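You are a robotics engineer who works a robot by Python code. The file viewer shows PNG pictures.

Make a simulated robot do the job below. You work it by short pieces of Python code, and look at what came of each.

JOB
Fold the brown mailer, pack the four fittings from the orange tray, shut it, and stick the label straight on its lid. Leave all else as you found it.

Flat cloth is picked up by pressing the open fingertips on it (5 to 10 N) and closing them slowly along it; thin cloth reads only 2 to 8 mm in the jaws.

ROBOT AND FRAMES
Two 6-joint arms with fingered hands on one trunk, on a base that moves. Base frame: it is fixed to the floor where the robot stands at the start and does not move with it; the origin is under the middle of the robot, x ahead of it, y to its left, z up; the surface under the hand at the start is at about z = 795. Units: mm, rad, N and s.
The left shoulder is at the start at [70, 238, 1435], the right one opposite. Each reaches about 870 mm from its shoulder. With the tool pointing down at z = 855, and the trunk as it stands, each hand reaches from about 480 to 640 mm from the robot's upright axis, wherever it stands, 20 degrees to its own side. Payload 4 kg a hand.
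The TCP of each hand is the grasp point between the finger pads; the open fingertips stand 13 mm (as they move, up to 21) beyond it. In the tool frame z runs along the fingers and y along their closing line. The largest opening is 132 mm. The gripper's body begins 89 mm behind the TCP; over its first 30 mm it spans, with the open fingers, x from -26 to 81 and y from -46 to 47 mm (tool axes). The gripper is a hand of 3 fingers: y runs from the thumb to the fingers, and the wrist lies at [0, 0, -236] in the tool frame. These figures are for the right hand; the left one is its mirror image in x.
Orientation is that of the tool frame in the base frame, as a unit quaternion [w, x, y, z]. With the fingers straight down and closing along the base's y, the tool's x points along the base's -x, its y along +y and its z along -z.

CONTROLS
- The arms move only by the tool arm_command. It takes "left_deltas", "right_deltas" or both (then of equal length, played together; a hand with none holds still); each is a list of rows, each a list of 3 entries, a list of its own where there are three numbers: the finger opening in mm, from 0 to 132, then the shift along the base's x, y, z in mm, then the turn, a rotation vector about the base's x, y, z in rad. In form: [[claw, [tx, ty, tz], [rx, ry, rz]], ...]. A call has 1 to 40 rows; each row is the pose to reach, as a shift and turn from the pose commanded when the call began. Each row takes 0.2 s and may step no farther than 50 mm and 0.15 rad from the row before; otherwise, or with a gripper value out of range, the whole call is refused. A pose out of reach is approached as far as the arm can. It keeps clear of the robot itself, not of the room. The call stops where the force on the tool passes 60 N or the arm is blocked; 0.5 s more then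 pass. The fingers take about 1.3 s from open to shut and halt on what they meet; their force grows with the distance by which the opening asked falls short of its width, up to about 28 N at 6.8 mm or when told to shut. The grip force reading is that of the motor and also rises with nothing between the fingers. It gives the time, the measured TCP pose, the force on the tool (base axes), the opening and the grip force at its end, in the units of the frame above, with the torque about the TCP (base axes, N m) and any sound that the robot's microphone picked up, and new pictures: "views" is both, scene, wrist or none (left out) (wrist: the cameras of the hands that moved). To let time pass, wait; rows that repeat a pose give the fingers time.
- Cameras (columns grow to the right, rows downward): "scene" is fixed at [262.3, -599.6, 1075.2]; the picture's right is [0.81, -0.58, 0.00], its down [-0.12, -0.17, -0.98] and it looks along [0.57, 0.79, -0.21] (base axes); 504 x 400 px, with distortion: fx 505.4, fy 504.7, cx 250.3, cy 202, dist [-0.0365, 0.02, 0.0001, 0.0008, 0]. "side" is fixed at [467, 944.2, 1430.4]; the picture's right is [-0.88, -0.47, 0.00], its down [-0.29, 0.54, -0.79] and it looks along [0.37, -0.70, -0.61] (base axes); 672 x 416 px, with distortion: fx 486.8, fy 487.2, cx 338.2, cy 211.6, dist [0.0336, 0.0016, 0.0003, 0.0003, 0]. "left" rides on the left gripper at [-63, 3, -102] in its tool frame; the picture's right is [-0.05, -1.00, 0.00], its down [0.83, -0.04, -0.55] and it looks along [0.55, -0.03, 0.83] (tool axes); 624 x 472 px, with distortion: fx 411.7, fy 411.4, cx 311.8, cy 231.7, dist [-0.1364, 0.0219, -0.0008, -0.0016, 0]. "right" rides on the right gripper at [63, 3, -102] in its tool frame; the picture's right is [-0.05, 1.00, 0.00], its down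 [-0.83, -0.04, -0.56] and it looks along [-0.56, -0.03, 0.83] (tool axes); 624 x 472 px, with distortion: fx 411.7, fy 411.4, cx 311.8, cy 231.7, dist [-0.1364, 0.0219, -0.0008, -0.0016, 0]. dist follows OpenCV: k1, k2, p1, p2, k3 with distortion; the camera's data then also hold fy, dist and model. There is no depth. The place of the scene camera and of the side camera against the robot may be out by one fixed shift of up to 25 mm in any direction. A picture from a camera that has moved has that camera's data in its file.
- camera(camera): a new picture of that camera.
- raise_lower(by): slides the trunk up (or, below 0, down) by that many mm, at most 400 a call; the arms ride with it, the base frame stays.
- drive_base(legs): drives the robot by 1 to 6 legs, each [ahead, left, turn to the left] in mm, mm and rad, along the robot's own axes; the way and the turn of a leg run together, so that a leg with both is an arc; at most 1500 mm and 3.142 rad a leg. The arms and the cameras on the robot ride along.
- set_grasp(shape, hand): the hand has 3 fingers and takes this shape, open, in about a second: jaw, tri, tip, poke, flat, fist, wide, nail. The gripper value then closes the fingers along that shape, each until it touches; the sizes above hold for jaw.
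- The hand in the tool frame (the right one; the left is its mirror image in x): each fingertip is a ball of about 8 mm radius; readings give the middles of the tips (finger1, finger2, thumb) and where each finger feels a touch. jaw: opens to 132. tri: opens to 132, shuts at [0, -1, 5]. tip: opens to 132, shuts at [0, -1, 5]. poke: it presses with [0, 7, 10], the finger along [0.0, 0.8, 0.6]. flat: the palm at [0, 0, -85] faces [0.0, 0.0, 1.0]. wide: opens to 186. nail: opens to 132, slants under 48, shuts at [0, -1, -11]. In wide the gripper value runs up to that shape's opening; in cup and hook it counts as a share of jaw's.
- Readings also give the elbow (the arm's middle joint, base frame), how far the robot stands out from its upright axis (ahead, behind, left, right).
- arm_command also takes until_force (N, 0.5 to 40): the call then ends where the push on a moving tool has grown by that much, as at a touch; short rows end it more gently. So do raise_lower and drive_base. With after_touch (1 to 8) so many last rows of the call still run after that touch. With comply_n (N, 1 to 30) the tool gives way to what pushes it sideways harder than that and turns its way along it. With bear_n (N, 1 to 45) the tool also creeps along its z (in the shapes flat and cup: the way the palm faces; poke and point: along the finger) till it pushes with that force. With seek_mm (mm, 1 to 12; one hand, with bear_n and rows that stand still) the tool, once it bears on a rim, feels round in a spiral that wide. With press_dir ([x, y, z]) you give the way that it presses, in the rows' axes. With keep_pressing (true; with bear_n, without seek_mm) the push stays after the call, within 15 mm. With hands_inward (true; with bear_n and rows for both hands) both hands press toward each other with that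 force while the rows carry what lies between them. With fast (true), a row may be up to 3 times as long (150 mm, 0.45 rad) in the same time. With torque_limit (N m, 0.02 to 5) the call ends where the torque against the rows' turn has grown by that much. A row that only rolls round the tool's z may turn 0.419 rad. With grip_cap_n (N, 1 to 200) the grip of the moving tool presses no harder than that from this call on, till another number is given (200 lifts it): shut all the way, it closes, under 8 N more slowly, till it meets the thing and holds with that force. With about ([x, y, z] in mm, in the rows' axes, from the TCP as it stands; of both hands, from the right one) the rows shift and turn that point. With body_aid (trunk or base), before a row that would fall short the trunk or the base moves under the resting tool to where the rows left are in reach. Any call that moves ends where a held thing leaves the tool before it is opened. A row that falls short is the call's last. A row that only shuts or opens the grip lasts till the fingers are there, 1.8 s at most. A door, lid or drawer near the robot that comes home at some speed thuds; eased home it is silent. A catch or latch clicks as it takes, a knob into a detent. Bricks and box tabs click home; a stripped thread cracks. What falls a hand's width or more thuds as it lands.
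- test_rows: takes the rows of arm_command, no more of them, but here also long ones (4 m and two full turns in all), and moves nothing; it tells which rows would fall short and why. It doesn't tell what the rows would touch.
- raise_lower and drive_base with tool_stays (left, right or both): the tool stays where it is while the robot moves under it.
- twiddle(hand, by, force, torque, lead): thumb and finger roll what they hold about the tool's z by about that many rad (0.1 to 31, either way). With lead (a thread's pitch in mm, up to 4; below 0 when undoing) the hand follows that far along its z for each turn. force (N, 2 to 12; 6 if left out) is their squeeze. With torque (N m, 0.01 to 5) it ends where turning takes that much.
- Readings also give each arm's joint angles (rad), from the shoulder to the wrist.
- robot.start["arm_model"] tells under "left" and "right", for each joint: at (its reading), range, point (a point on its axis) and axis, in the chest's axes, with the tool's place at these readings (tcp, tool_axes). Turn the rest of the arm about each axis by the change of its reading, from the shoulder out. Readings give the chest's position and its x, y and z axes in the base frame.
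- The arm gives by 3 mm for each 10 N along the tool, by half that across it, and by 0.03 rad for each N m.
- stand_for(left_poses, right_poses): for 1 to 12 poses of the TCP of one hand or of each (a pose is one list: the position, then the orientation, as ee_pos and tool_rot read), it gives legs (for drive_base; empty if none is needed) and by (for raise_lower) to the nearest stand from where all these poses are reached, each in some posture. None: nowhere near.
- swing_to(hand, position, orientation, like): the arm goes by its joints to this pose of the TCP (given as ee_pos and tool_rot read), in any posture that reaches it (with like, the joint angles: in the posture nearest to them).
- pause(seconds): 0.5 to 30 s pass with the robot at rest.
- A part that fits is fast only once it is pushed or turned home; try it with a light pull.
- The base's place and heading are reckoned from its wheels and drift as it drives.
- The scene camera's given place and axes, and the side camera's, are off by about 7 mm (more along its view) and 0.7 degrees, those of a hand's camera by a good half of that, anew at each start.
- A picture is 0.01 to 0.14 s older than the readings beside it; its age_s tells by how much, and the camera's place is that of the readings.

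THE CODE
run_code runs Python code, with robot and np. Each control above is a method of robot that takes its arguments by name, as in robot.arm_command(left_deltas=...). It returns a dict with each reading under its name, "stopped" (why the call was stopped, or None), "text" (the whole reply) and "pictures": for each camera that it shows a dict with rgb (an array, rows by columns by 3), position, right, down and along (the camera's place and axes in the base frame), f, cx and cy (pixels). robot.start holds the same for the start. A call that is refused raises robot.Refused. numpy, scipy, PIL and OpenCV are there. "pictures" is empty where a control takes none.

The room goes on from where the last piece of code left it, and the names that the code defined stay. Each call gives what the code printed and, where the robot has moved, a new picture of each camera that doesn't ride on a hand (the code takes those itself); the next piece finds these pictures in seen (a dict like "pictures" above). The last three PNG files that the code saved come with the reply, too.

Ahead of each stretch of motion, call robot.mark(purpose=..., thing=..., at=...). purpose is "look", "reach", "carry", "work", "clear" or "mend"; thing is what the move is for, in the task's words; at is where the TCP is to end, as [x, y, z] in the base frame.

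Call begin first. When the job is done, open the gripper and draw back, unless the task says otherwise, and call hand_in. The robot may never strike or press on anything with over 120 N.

Request:
begin()

```text
The code runs in /workdir/runs/start0.
time_s: 0.0
left_ee_pos: [326.3, 414.7, 999.4]
left_tool_rot: [-0.001, 0.0, 1.0, -0.001]
left_contact_force: [-0.4, -0.3, -0.3]
left_moment: [-0.02, 0.01, 0.01]
left_grip_width: 132.2
left_grasp_force: 0.0
left_shape: jaw
left_fingertips: [[-11.3, 73.8, 4.7], [11.6, 73.9, 4.9], [-0.2, -75.1, 4.3]]
left_joint angles: [-0.478, 1.246, 0.0, 2.103, 1.054, -1.314, 2.091]
left_elbow: [51.7, 543.2, 1330.7]
right_ee_pos: [544.7, -236.3, 1032.6]
right_tool_rot: [0.0, 0.0, 1.0, -0.001]
right_contact_force: [-0.7, -0.4, -0.2]
right_moment: [-0.02, 0.0, -0.01]
right_grip_width: 132.0
right_grasp_force: 0.1
right_shape: jaw
right_fingertips: [[12.5, 74.0, 5.5], [-12.0, 73.8, 5.2], [-0.1, -75.7, 3.1]]
right_joint angles: [0.475, 0.0, 0.0, 1.529, 0.0, -2.002, -1.571]
right_elbow: [244.1, -238.0, 1165.3]
trunk travel left (down, up): [-881.0, 59.0]
robot x, y, heading: [1.9, -1.8, -0.001]
stands out: [583.0, 235.0, 619.0, 322.0]
chest position: [2.4, 1.0, 1435.0]
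chest axes: [[1.0, 0.0, -0.002], [0.0, 1.0, -0.001], [0.002, 0.001, 1.0]]
at 0 s; pictures: scene, side
```

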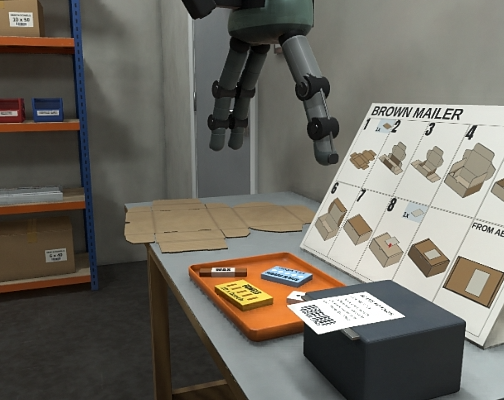

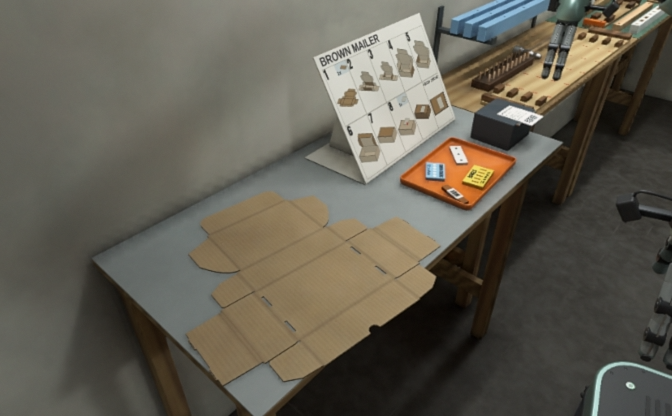

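```python
from PIL import Image
import cv2, os, json
print(robot.start.keys())
print(robot.start['arm_model'])
P={}
for c in ['scene','side','left','right']:
    r=robot.camera(camera=c)
    print(r.keys())
    p=r['pictures'][c]; P[c]=p
    print({k:v for k,v in p.items() if k!='rgb'})
def save(p,name,s=2,crop=None):
    a=p['rgb'] if isinstance(p,dict) else p
    a=np.asarray(a).astype(np.uint8)
    if crop: a=a[crop[1]:crop[3],crop[0]:crop[2]]
    a=cv2.resize(a,None,fx=s,fy=s,interpolation=cv2.INTER_CUBIC)
    Image.fromarray(a).save(name)
save(P['left'],'l.png');save(P['right'],'r.png');save(P['side'],'s.png',2.5)
```

```text
dict_keys(['stopped', 'text', 'time_s', 'left_ee_pos', 'left_tool_rot', 'left_contact_force', 'left_moment', 'left_grip_width', 'left_grasp_force', 'left_shape', 'left_fingertips', 'left_joint angles', 'left_elbow', 'right_ee_pos', 'right_tool_rot', 'right_contact_force', 'right_moment', 'right_grip_width', 'right_grasp_force', 'right_shape', 'right_fingertips', 'right_joint angles', 'right_elbow', 'trunk travel left (down, up)', 'robot x, y, heading', 'stands out', 'chest position', 'chest axes', 'pictures', 'arm_model'])
{'left': {'at': [-0.47822, 1.24686, 0.0, 2.10312, 1.05505, -1.31423, 2.09125], 'range': [[-1.15192, 2.96706], [-0.40143, 2.56563], [0.0, 0.0], [0.03491, 2.51327], [-2.86234, 2.86234], [-2.00713, 2.00713], [-3.00197, 3.00197]], 'point': [[67.1, 166.5, 0.7], [67.1, 236.3, 0.8], [53.0, 327.4, -26.3], [46.9, 540.2, -103.3], [141.4, 516.1, -142.9], [321.6, 413.0, -196.9], [321.7, 413.0, -251.9]], 'axis': [[0.0, -1.0, -0.001], [0.8888, 0.0005, -0.4583], [0.0, 0.0, 0.0], [-0.4345, -0.3174, -0.8429], [-0.8398, 0.4809, 0.2518], [-0.4974, -0.8675, -0.0021], [-0.0028, -0.0008, 1.0]], 'slides': [False, False, False, False, False, False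, False], 'tcp': [322.2, 413.2, -433.3], 'tool_axes': [[-1.0, 0.0001, -0.0028], [0.0001, 1.0, 0.0008], [0.0028, 0.0008, -1.0]]}, 'right': {'at': [0.47473, 0.0, 0.0, 1.52908, -0.00017, -2.00259, -1.57149], 'range': [[-1.15192, 2.96706], [-0.40143, 2.56563], [0.0, 0.0], [0.03491, 2.51327], [-2.86234, 2.86234], [-2.00713, 2.00713], [-3.00197, 3.00197]], 'point': [[67.1, -169.3, 0.4], [67.1, -239.1, 0.3], [111.2, -239.0, -85.1], [240.8, -238.8, -270.7], [344.9, -238.8, -255.3], [539.4, -238.9, -164.9], [539.6, -238.9, -219.9]], 'axis': [[0.0, -1.0, -0.001], [-0.8885, 0.0005, -0.4589], [0.0, 0.0, 0.0], [0.0, -1.0, -0.001], [0.9069, -0.0004, 0.4214], [-0.0001, -1.0, -0.0007], [0.0032, 0.0007, -1.0]], 'slides': [False, False, False, False, False, False, False], 'tcp': [540.2, -238.8, -401.3], 'tool_axes': [[-1.0, -0.0006, -0.0032], [-0.0006, 1.0, 0.0007], [0.0032, 0.0007, -1.0]]}}
dict_keys(['stopped', 'text', 'taken', 'pictures'])
{'position': array([ 262.3, -599.6, 1075.2]), 'right': array([ 0.811, -0.585,  0.   ]), 'down': array([-0.1226, -0.17  , -0.9778]), 'along': array([ 0.572 ,  0.793 , -0.2096]), 'f': 505.4, 'cx': 250.3, 'cy': 202.0, 'fy': 504.7, 'dist': array([-0.0365,  0.02  ,  0.0001,  0.0008,  0.    ]), 'model': 'radial', 'age_s': 0.101}
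dict_keys(['stopped', 'text', 'taken', 'pictures'])
{'position': array([ 467. ,  944.2, 1430.4]), 'right': array([-0.8831, -0.4692,  0.    ]), 'down': array([-0.2853,  0.5369, -0.794 ]), 'along': array([ 0.3726, -0.7011, -0.608 ]), 'f': 486.8, 'cx': 338.2, 'cy': 211.6, 'fy': 487.2, 'dist': array([0.0336, 0.0016, 0.0003, 0.0003, 0.    ]), 'model': 'radial', 'age_s': 0.081}
dict_keys(['stopped', 'text', 'taken', 'pictures'])
{'position': array([ 390.7,  420. , 1099.9]), 'right': array([ 0.0524, -0.9987,  0.0015]), 'down': array([-0.8297, -0.0427,  0.5566]), 'along': array([-0.5558, -0.0304, -0.8308]), 'f': 411.7, 'cx': 311.8, 'cy': 231.7, 'fy': 411.4, 'dist': array([-0.1364,  0.0219, -0.0008, -0.0016,  0.    ]), 'model': 'radial', 'age_s': 0.086}
dict_keys(['stopped', 'text', 'taken', 'pictures'])
{'position': array([ 481.8, -234.3, 1133.3]), 'right': array([ 5.220e-02,  9.987e-01, -3.000e-04]), 'down': array([ 0.8316, -0.0433,  0.5536]), 'along': array([ 0.5528, -0.0291, -0.8328]), 'f': 411.7, 'cx': 311.8, 'cy': 231.7, 'fy': 411.4, 'dist': array([-0.1364,  0.0219, -0.0008, -0.0016,  0.    ]), 'model': 'radial', 'age_s': 0.105}
at 0 s; pictures: l.png, r.png, s.png
```

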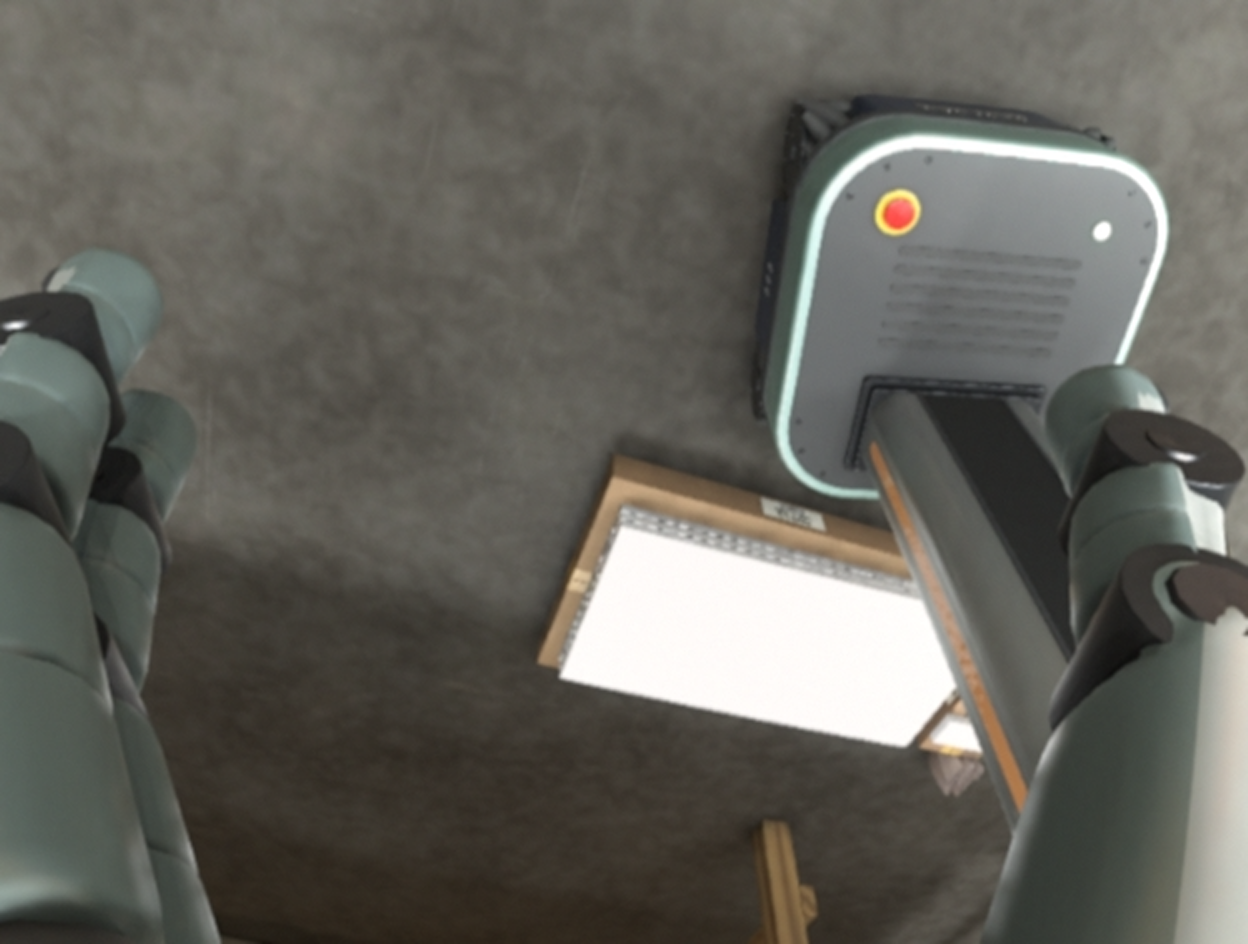

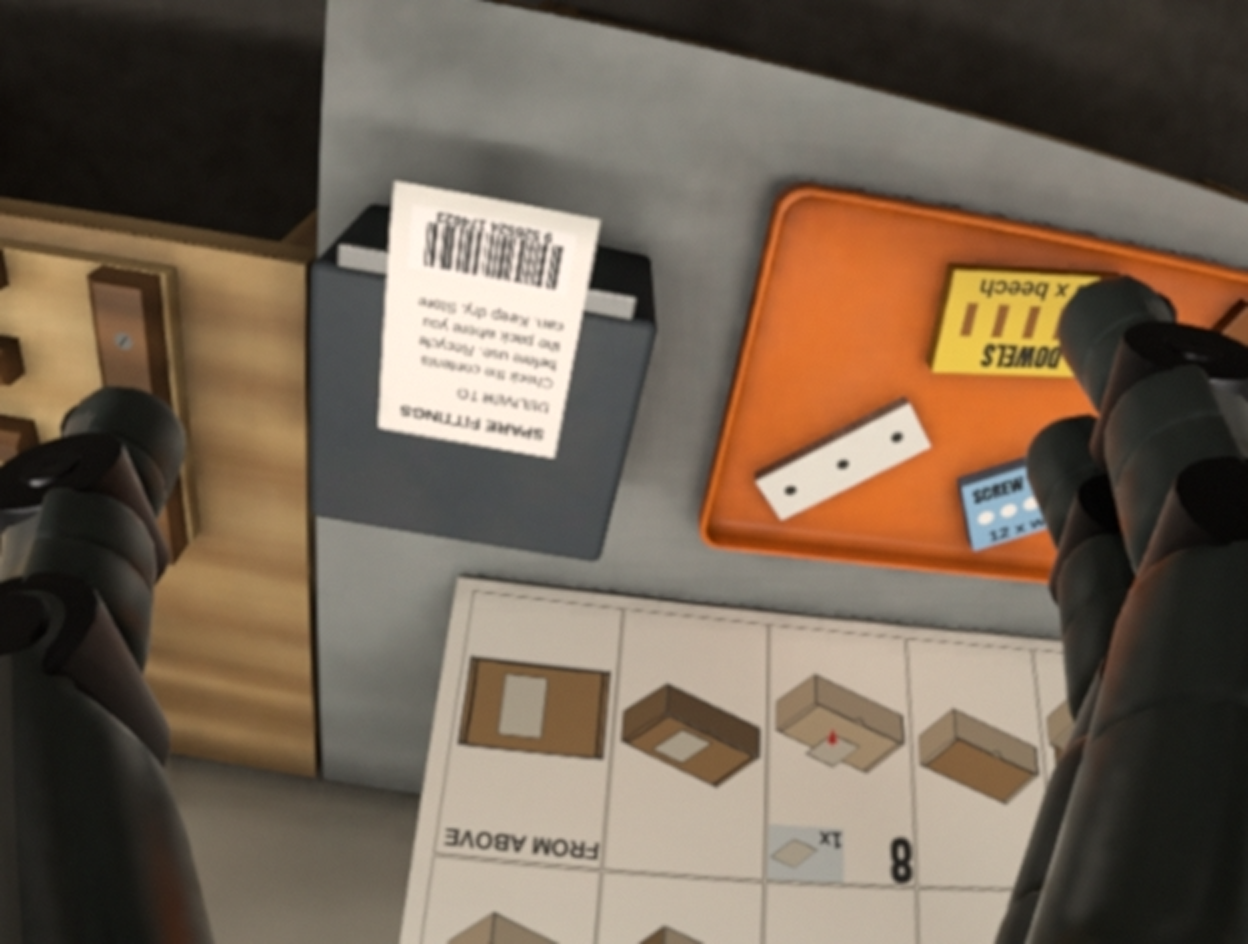

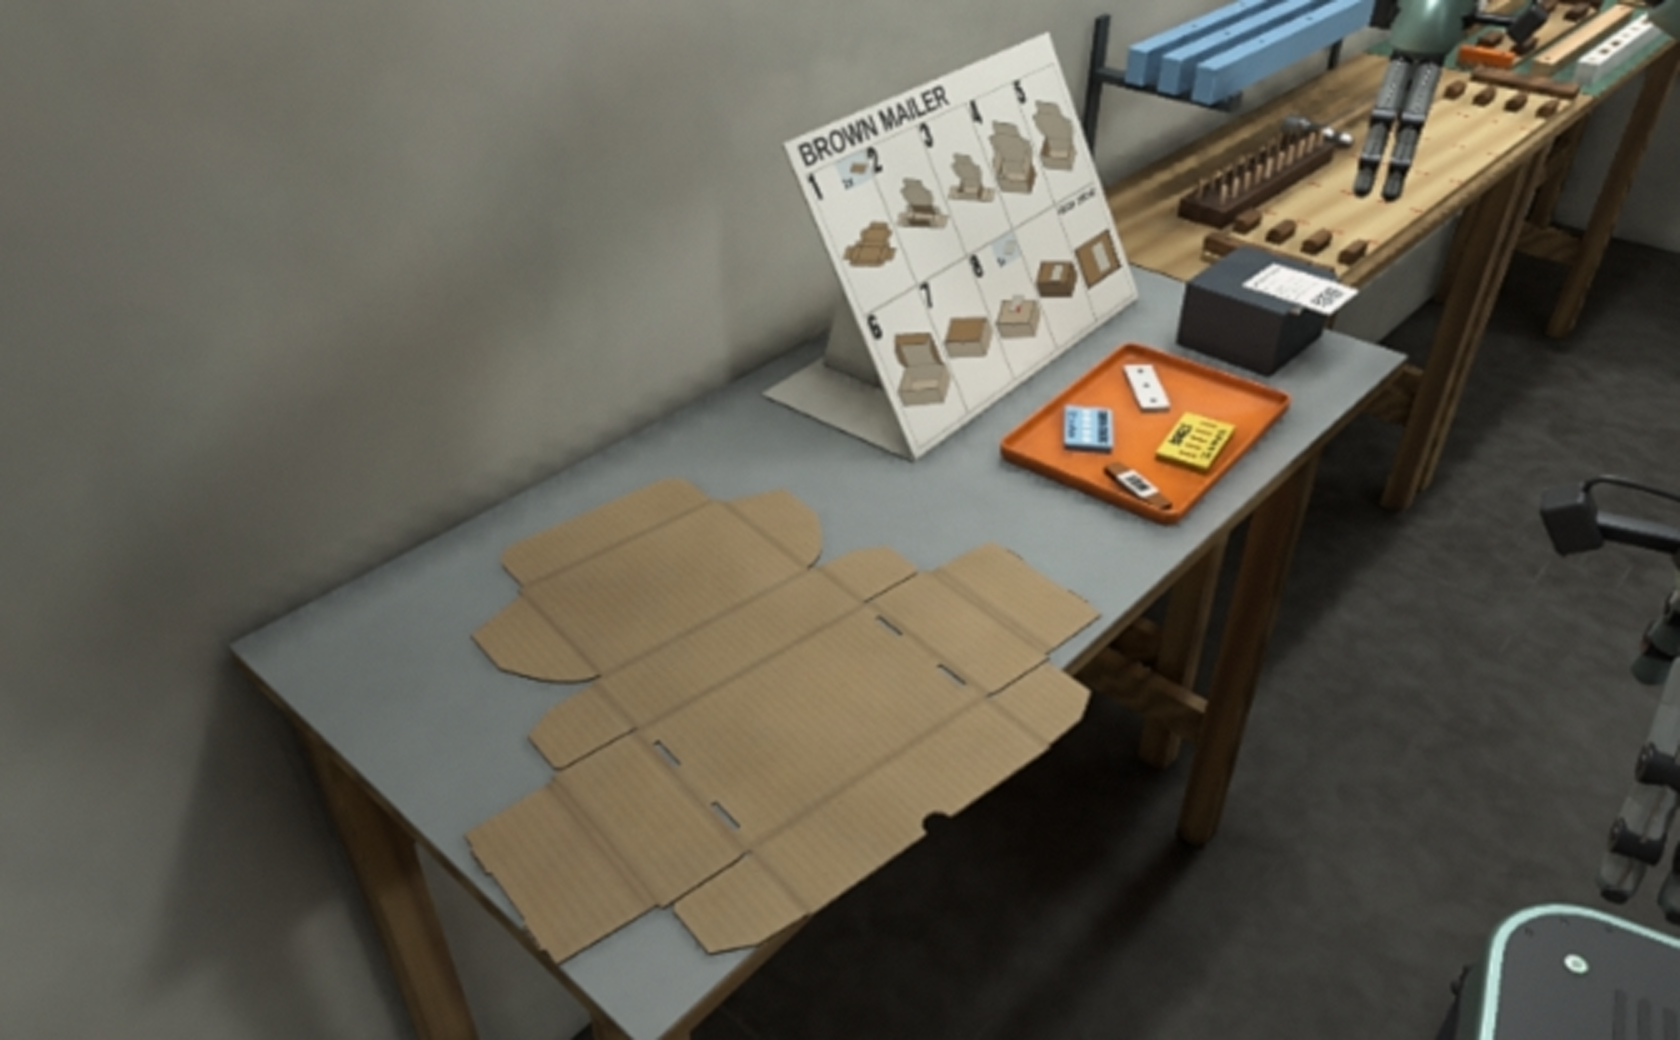

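```python
save(P['scene'],'a.png',6,(295,95,504,340))
save(P['side'],'b.png',8,(305,5,465,190))
save(P['scene'],'c.png',6,(110,180,330,300))
```

```text
at 0 s; pictures: a.png, b.png, c.png
```

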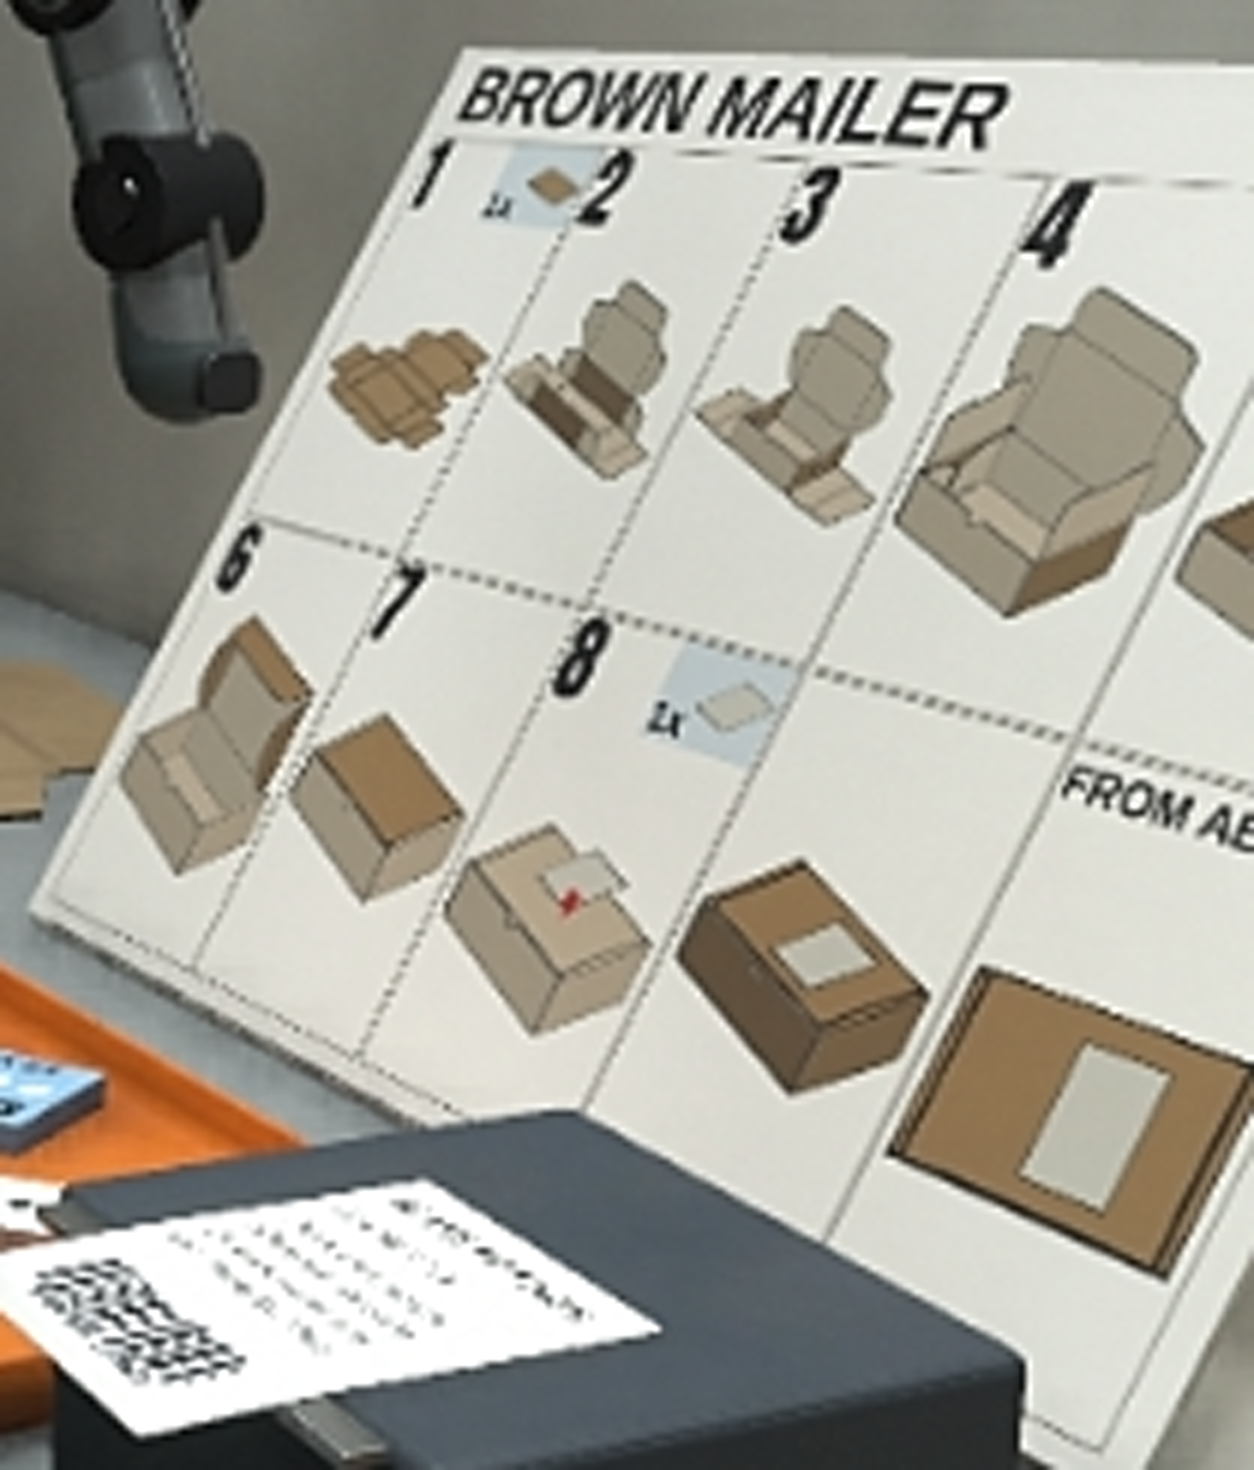

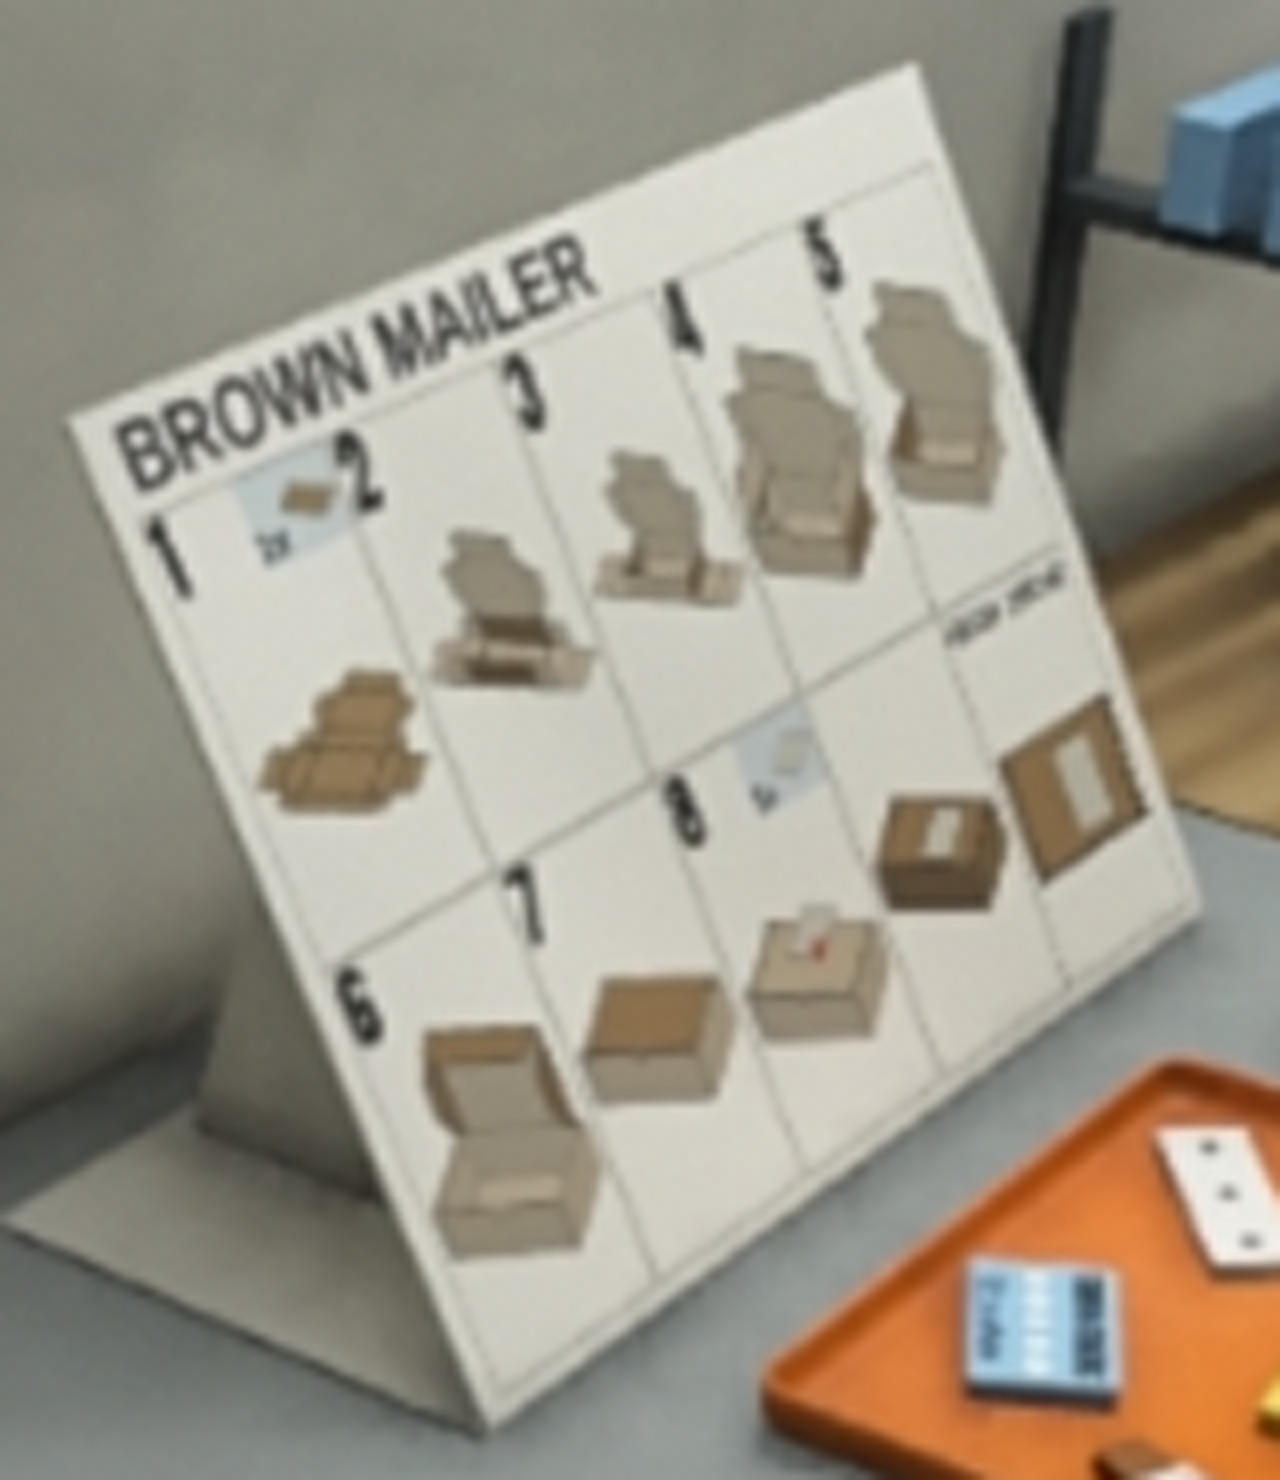

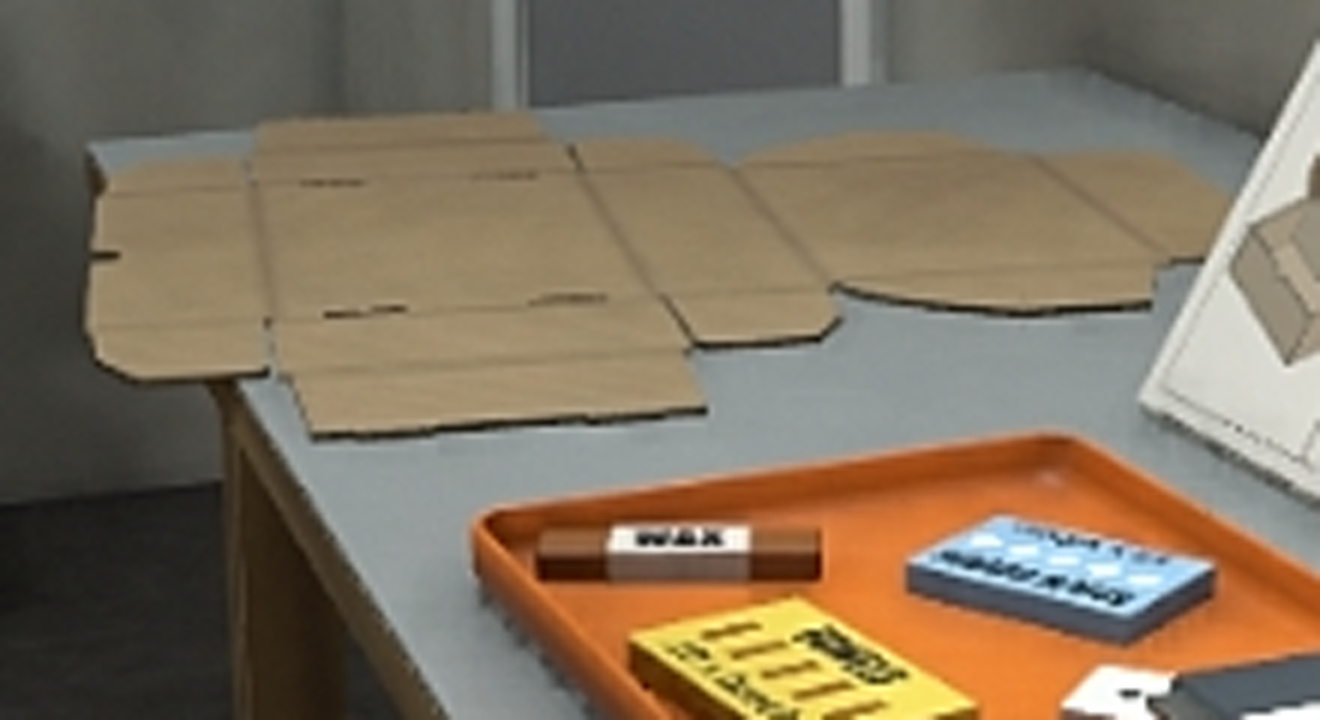

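```python
from scipy.spatial.transform import Rotation as Rot
def KD(p):
    return np.array([[p['f'],0,p['cx']],[0,p['fy'],p['cy']],[0,0,1.]]), np.array(p['dist'],float)
def camR(p): return np.array([p['right'],p['down'],p['along']],float)
def proj(p,X):
    X=np.asarray(X,float); sh=X.shape[:-1]; X=X.reshape(-1,3)
    c=(X-p['position'])@camR(p).T
    x=c[:,0]/c[:,2]; y=c[:,1]/c[:,2]; k1,k2,p1,p2,k3=p['dist']
    r2=x*x+y*y; rad=1+k1*r2+k2*r2**2+k3*r2**3
    xd=x*rad+2*p1*x*y+p2*(r2+2*x*x); yd=y*rad+p1*(r2+2*y*y)+2*p2*x*y
    uv=np.stack([p['f']*xd+p['cx'],p['fy']*yd+p['cy']],1)
    uv[(c[:,2]<=1)|(r2>2.0)]=-1e4
    return uv.reshape(sh+(2,))
def ray(p,uv):
    K,D=KD(p)
    n=cv2.undistortPointsIter(np.array([[uv]],float),K,D,None,None,(3,50,1e-9))[0,0]
    d=camR(p).T@np.array([n[0],n[1],1.]); return d/np.linalg.norm(d)
def onz(p,uv,z):
    d=ray(p,uv); t=(z-p['position'][2])/d[2]; return p['position']+t*d
def tri(obs):
    A=np.zeros((3,3));b=np.zeros(3)
    for p,uv in obs:
        d=ray(p,uv);M=np.eye(3)-np.outer(d,d);A+=M;b+=M@p['position']
    X=np.linalg.solve(A,b)
    return X,[float(np.linalg.norm(np.cross(X-p['position'],ray(p,uv)))) for p,uv in obs]
def ortho(p,z,x0,x1,y0,y1,s=1.5,grid=50,name=None):
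    xs=x1-np.arange(int((x1-x0)*s))/s; ys=y1-np.arange(int((y1-y0)*s))/s
    X,Y=np.meshgrid(xs,ys,indexing='ij')
    uv=proj(p,np.stack([X,Y,np.full_like(X,z)],-1)).astype(np.float32)
    im=cv2.remap(np.asarray(p['rgb']).astype(np.uint8),uv[...,0],uv[...,1],cv2.INTER_CUBIC)
    im=np.ascontiguousarray(im)
    if grid:
        for gx in range(int(np.ceil(x0/grid))*grid,int(x1),grid):
            r=int((x1-gx)*s); cv2.putText(im,str(gx),(2,r-2),0,0.45,(255,255,0),1)
            for gy in range(int(np.ceil(y0/grid))*grid,int(y1),grid):
                c=int((y1-gy)*s); cv2.drawMarker(im,(c,r),(0,255,255),cv2.MARKER_CROSS,7,1)
        for gy in range(int(np.ceil(y0/grid))*grid,int(y1),grid):
            c=int((y1-gy)*s); cv2.putText(im,str(gy),(c+2,12),0,0.45,(255,255,0),1)
    if name: Image.fromarray(im).save(name)
    return im
ortho(P['side'],797,380,1080,-400,750,1.4,name='a.png')
ortho(P['scene'],797,380,1080,-400,750,1.4,name='b.png')
ortho(P['right'],797,380,1080,-400,750,1.4,name='c.png');
```

```text
at 0 s; pictures: a.png, b.png, c.png
```

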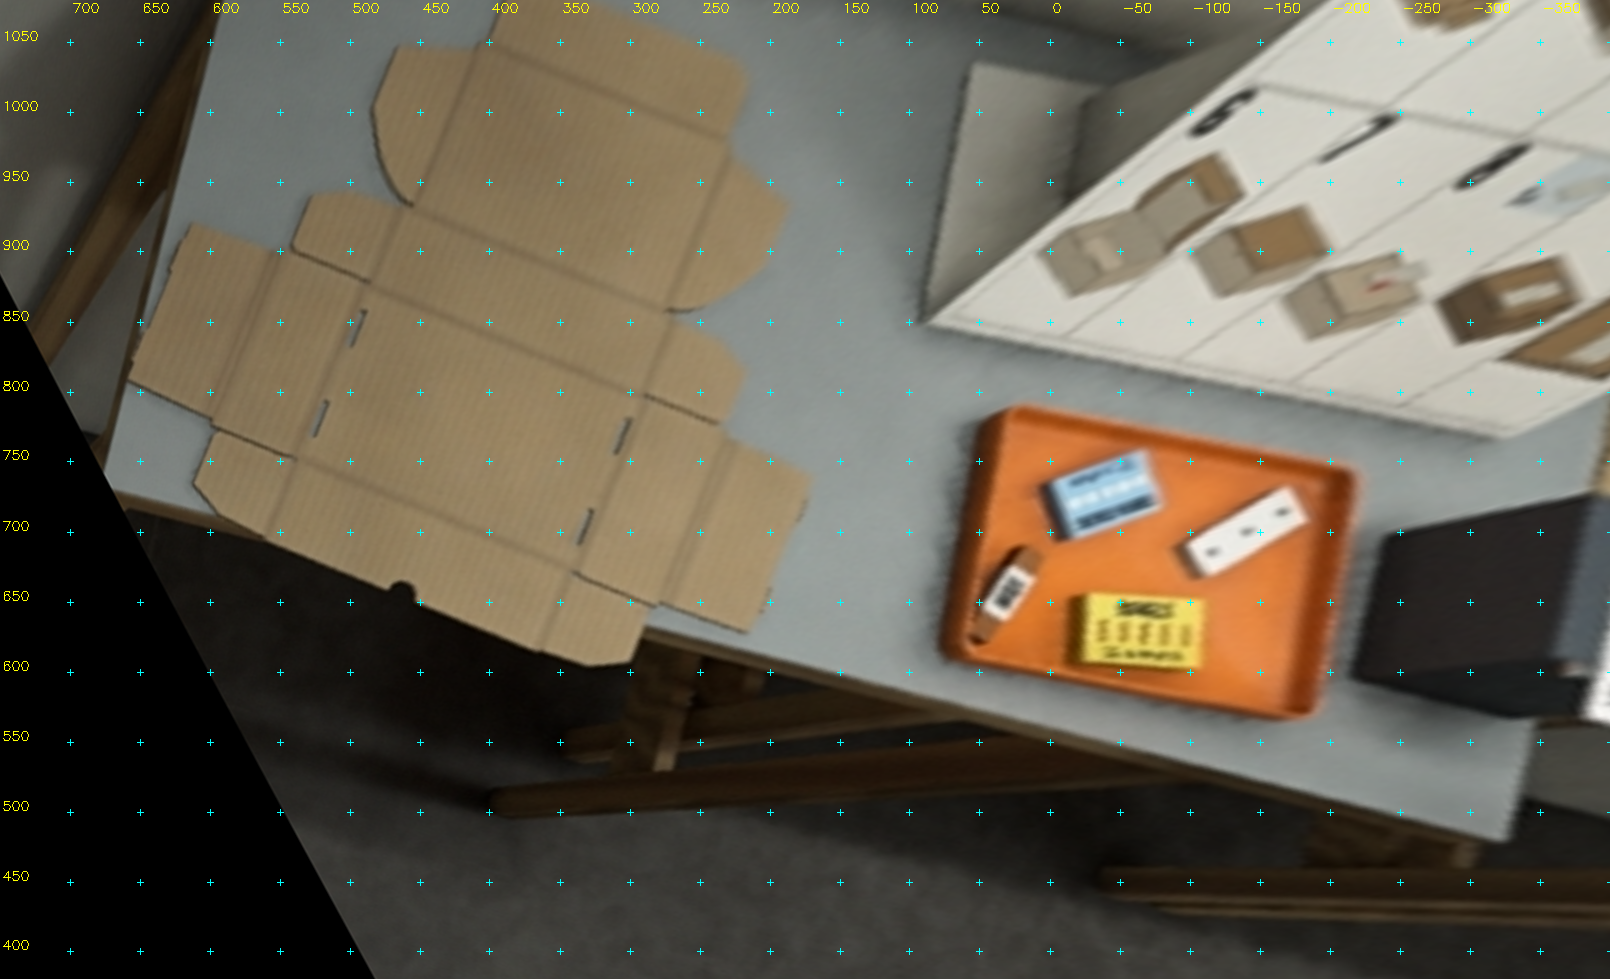

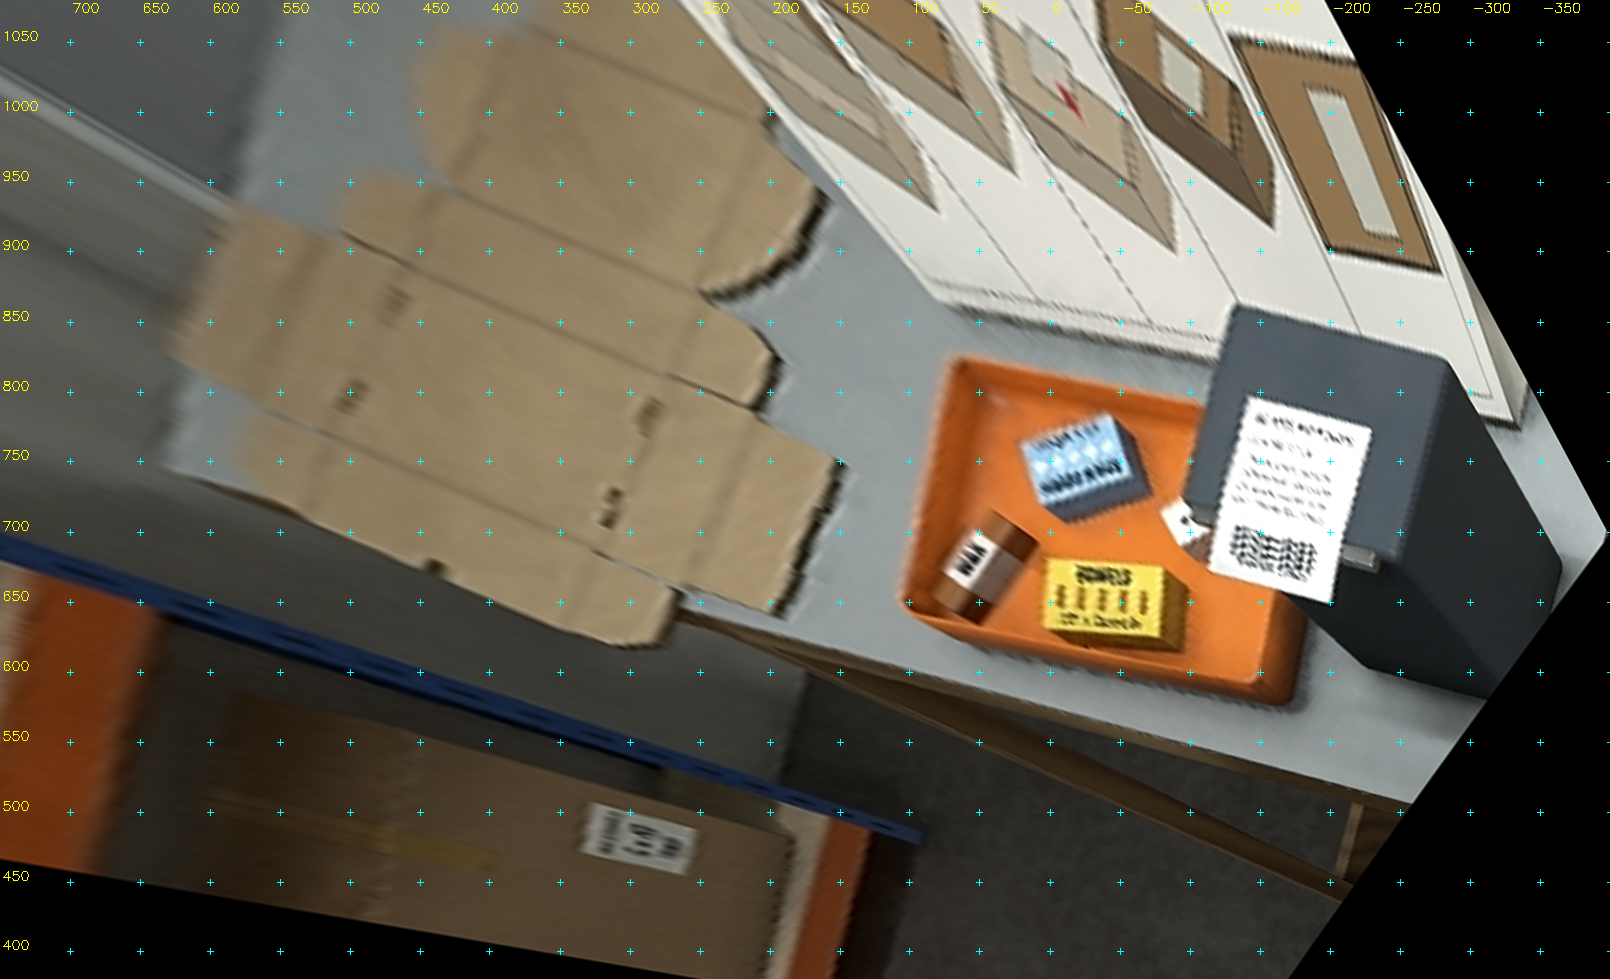

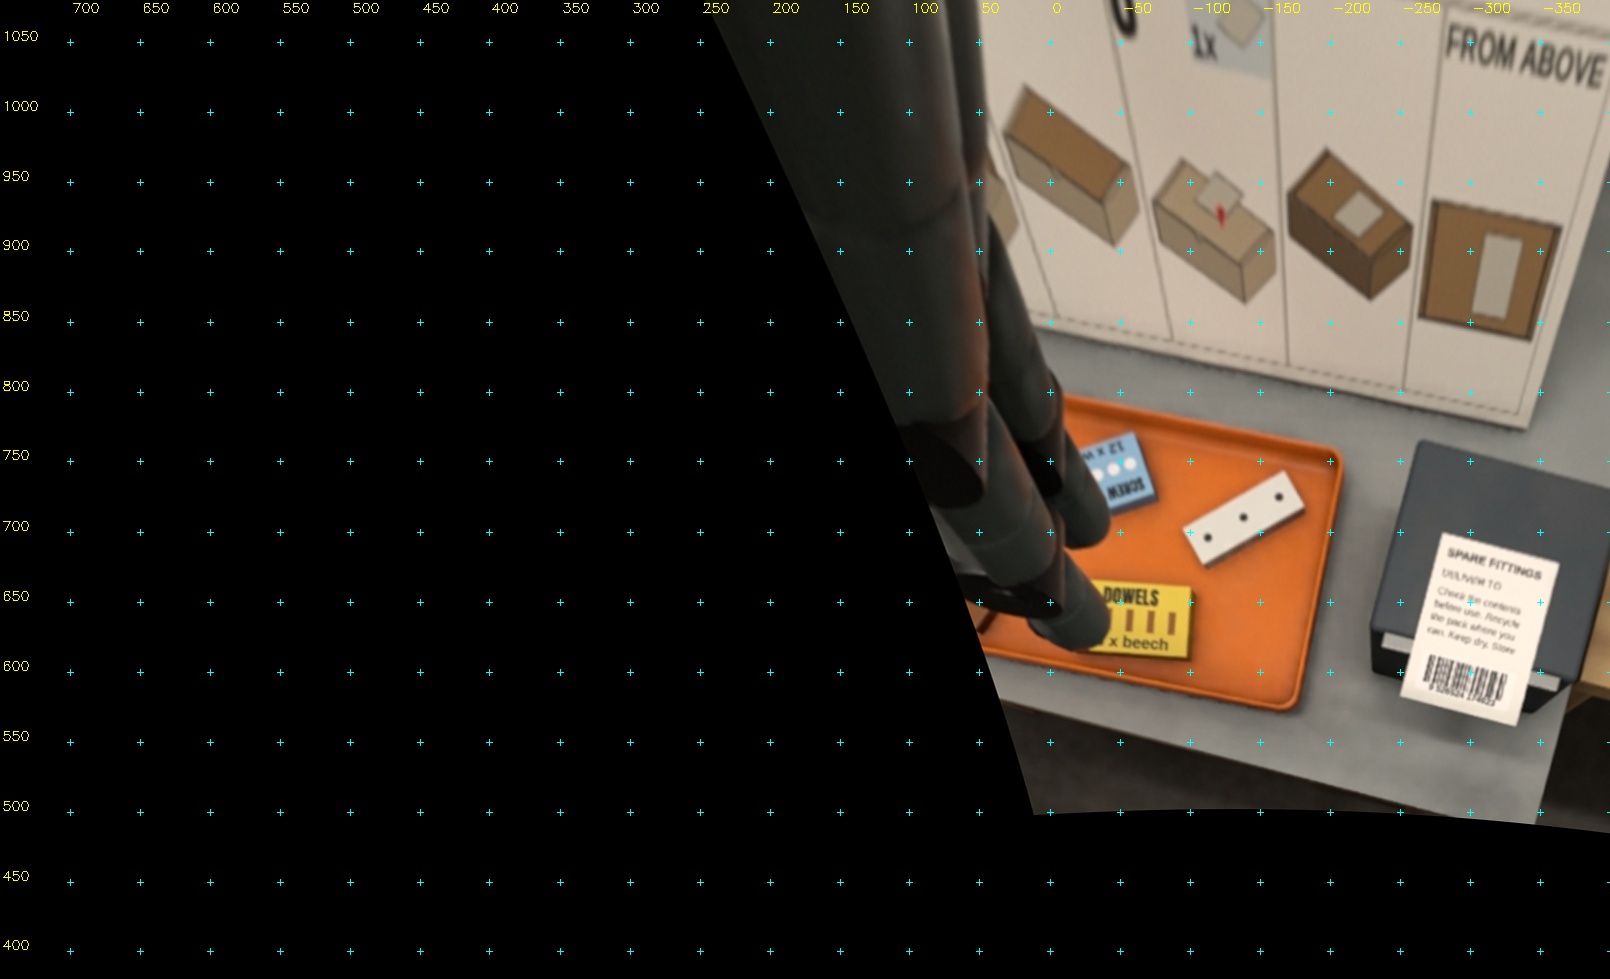

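```python
def Rz(a): c,s=np.cos(a),np.sin(a); return np.array([[c,-s,0],[s,c,0],[0,0,1.]])
def orthoF(p,O,yaw,z,u0,u1,v0,v1,s=3,grid=20,name=None,gain=None):
    us=u1-np.arange(int((u1-u0)*s))/s; vs=v1-np.arange(int((v1-v0)*s))/s
    U,V=np.meshgrid(us,vs,indexing='ij')
    X=np.stack([U,V,np.zeros_like(U)],-1)@Rz(yaw).T+np.array([O[0],O[1],z])
    uv=proj(p,X).astype(np.float32)
    im=np.ascontiguousarray(cv2.remap(np.asarray(p['rgb']).astype(np.uint8),uv[...,0],uv[...,1],cv2.INTER_CUBIC))
    if gain: im=np.clip((im.astype(float)-gain[0])*gain[1],0,255).astype(np.uint8)
    if grid:
        for gx in range(int(np.ceil(u0/grid))*grid,int(u1),grid):
            r=int((u1-gx)*s); cv2.putText(im,str(gx),(2,r+4),0,0.4,(255,255,0),1)
            for gy in range(int(np.ceil(v0/grid))*grid,int(v1),grid):
                c=int((v1-gy)*s); cv2.drawMarker(im,(c,r),(0,255,255),cv2.MARKER_CROSS,5,1)
        for gy in range(int(np.ceil(v0/grid))*grid,int(v1),grid):
            c=int((v1-gy)*s); cv2.putText(im,str(gy),(c-12,12),0,0.4,(255,255,0),1)
    if name: Image.fromarray(im).save(name)
    return im
orthoF(P['side'],(775,415),np.radians(-22.1),797,-160,360,-280,280,2.6,name='a.png',gain=(40,1.8));
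```

```text
at 0 s; pictures: a.png
```

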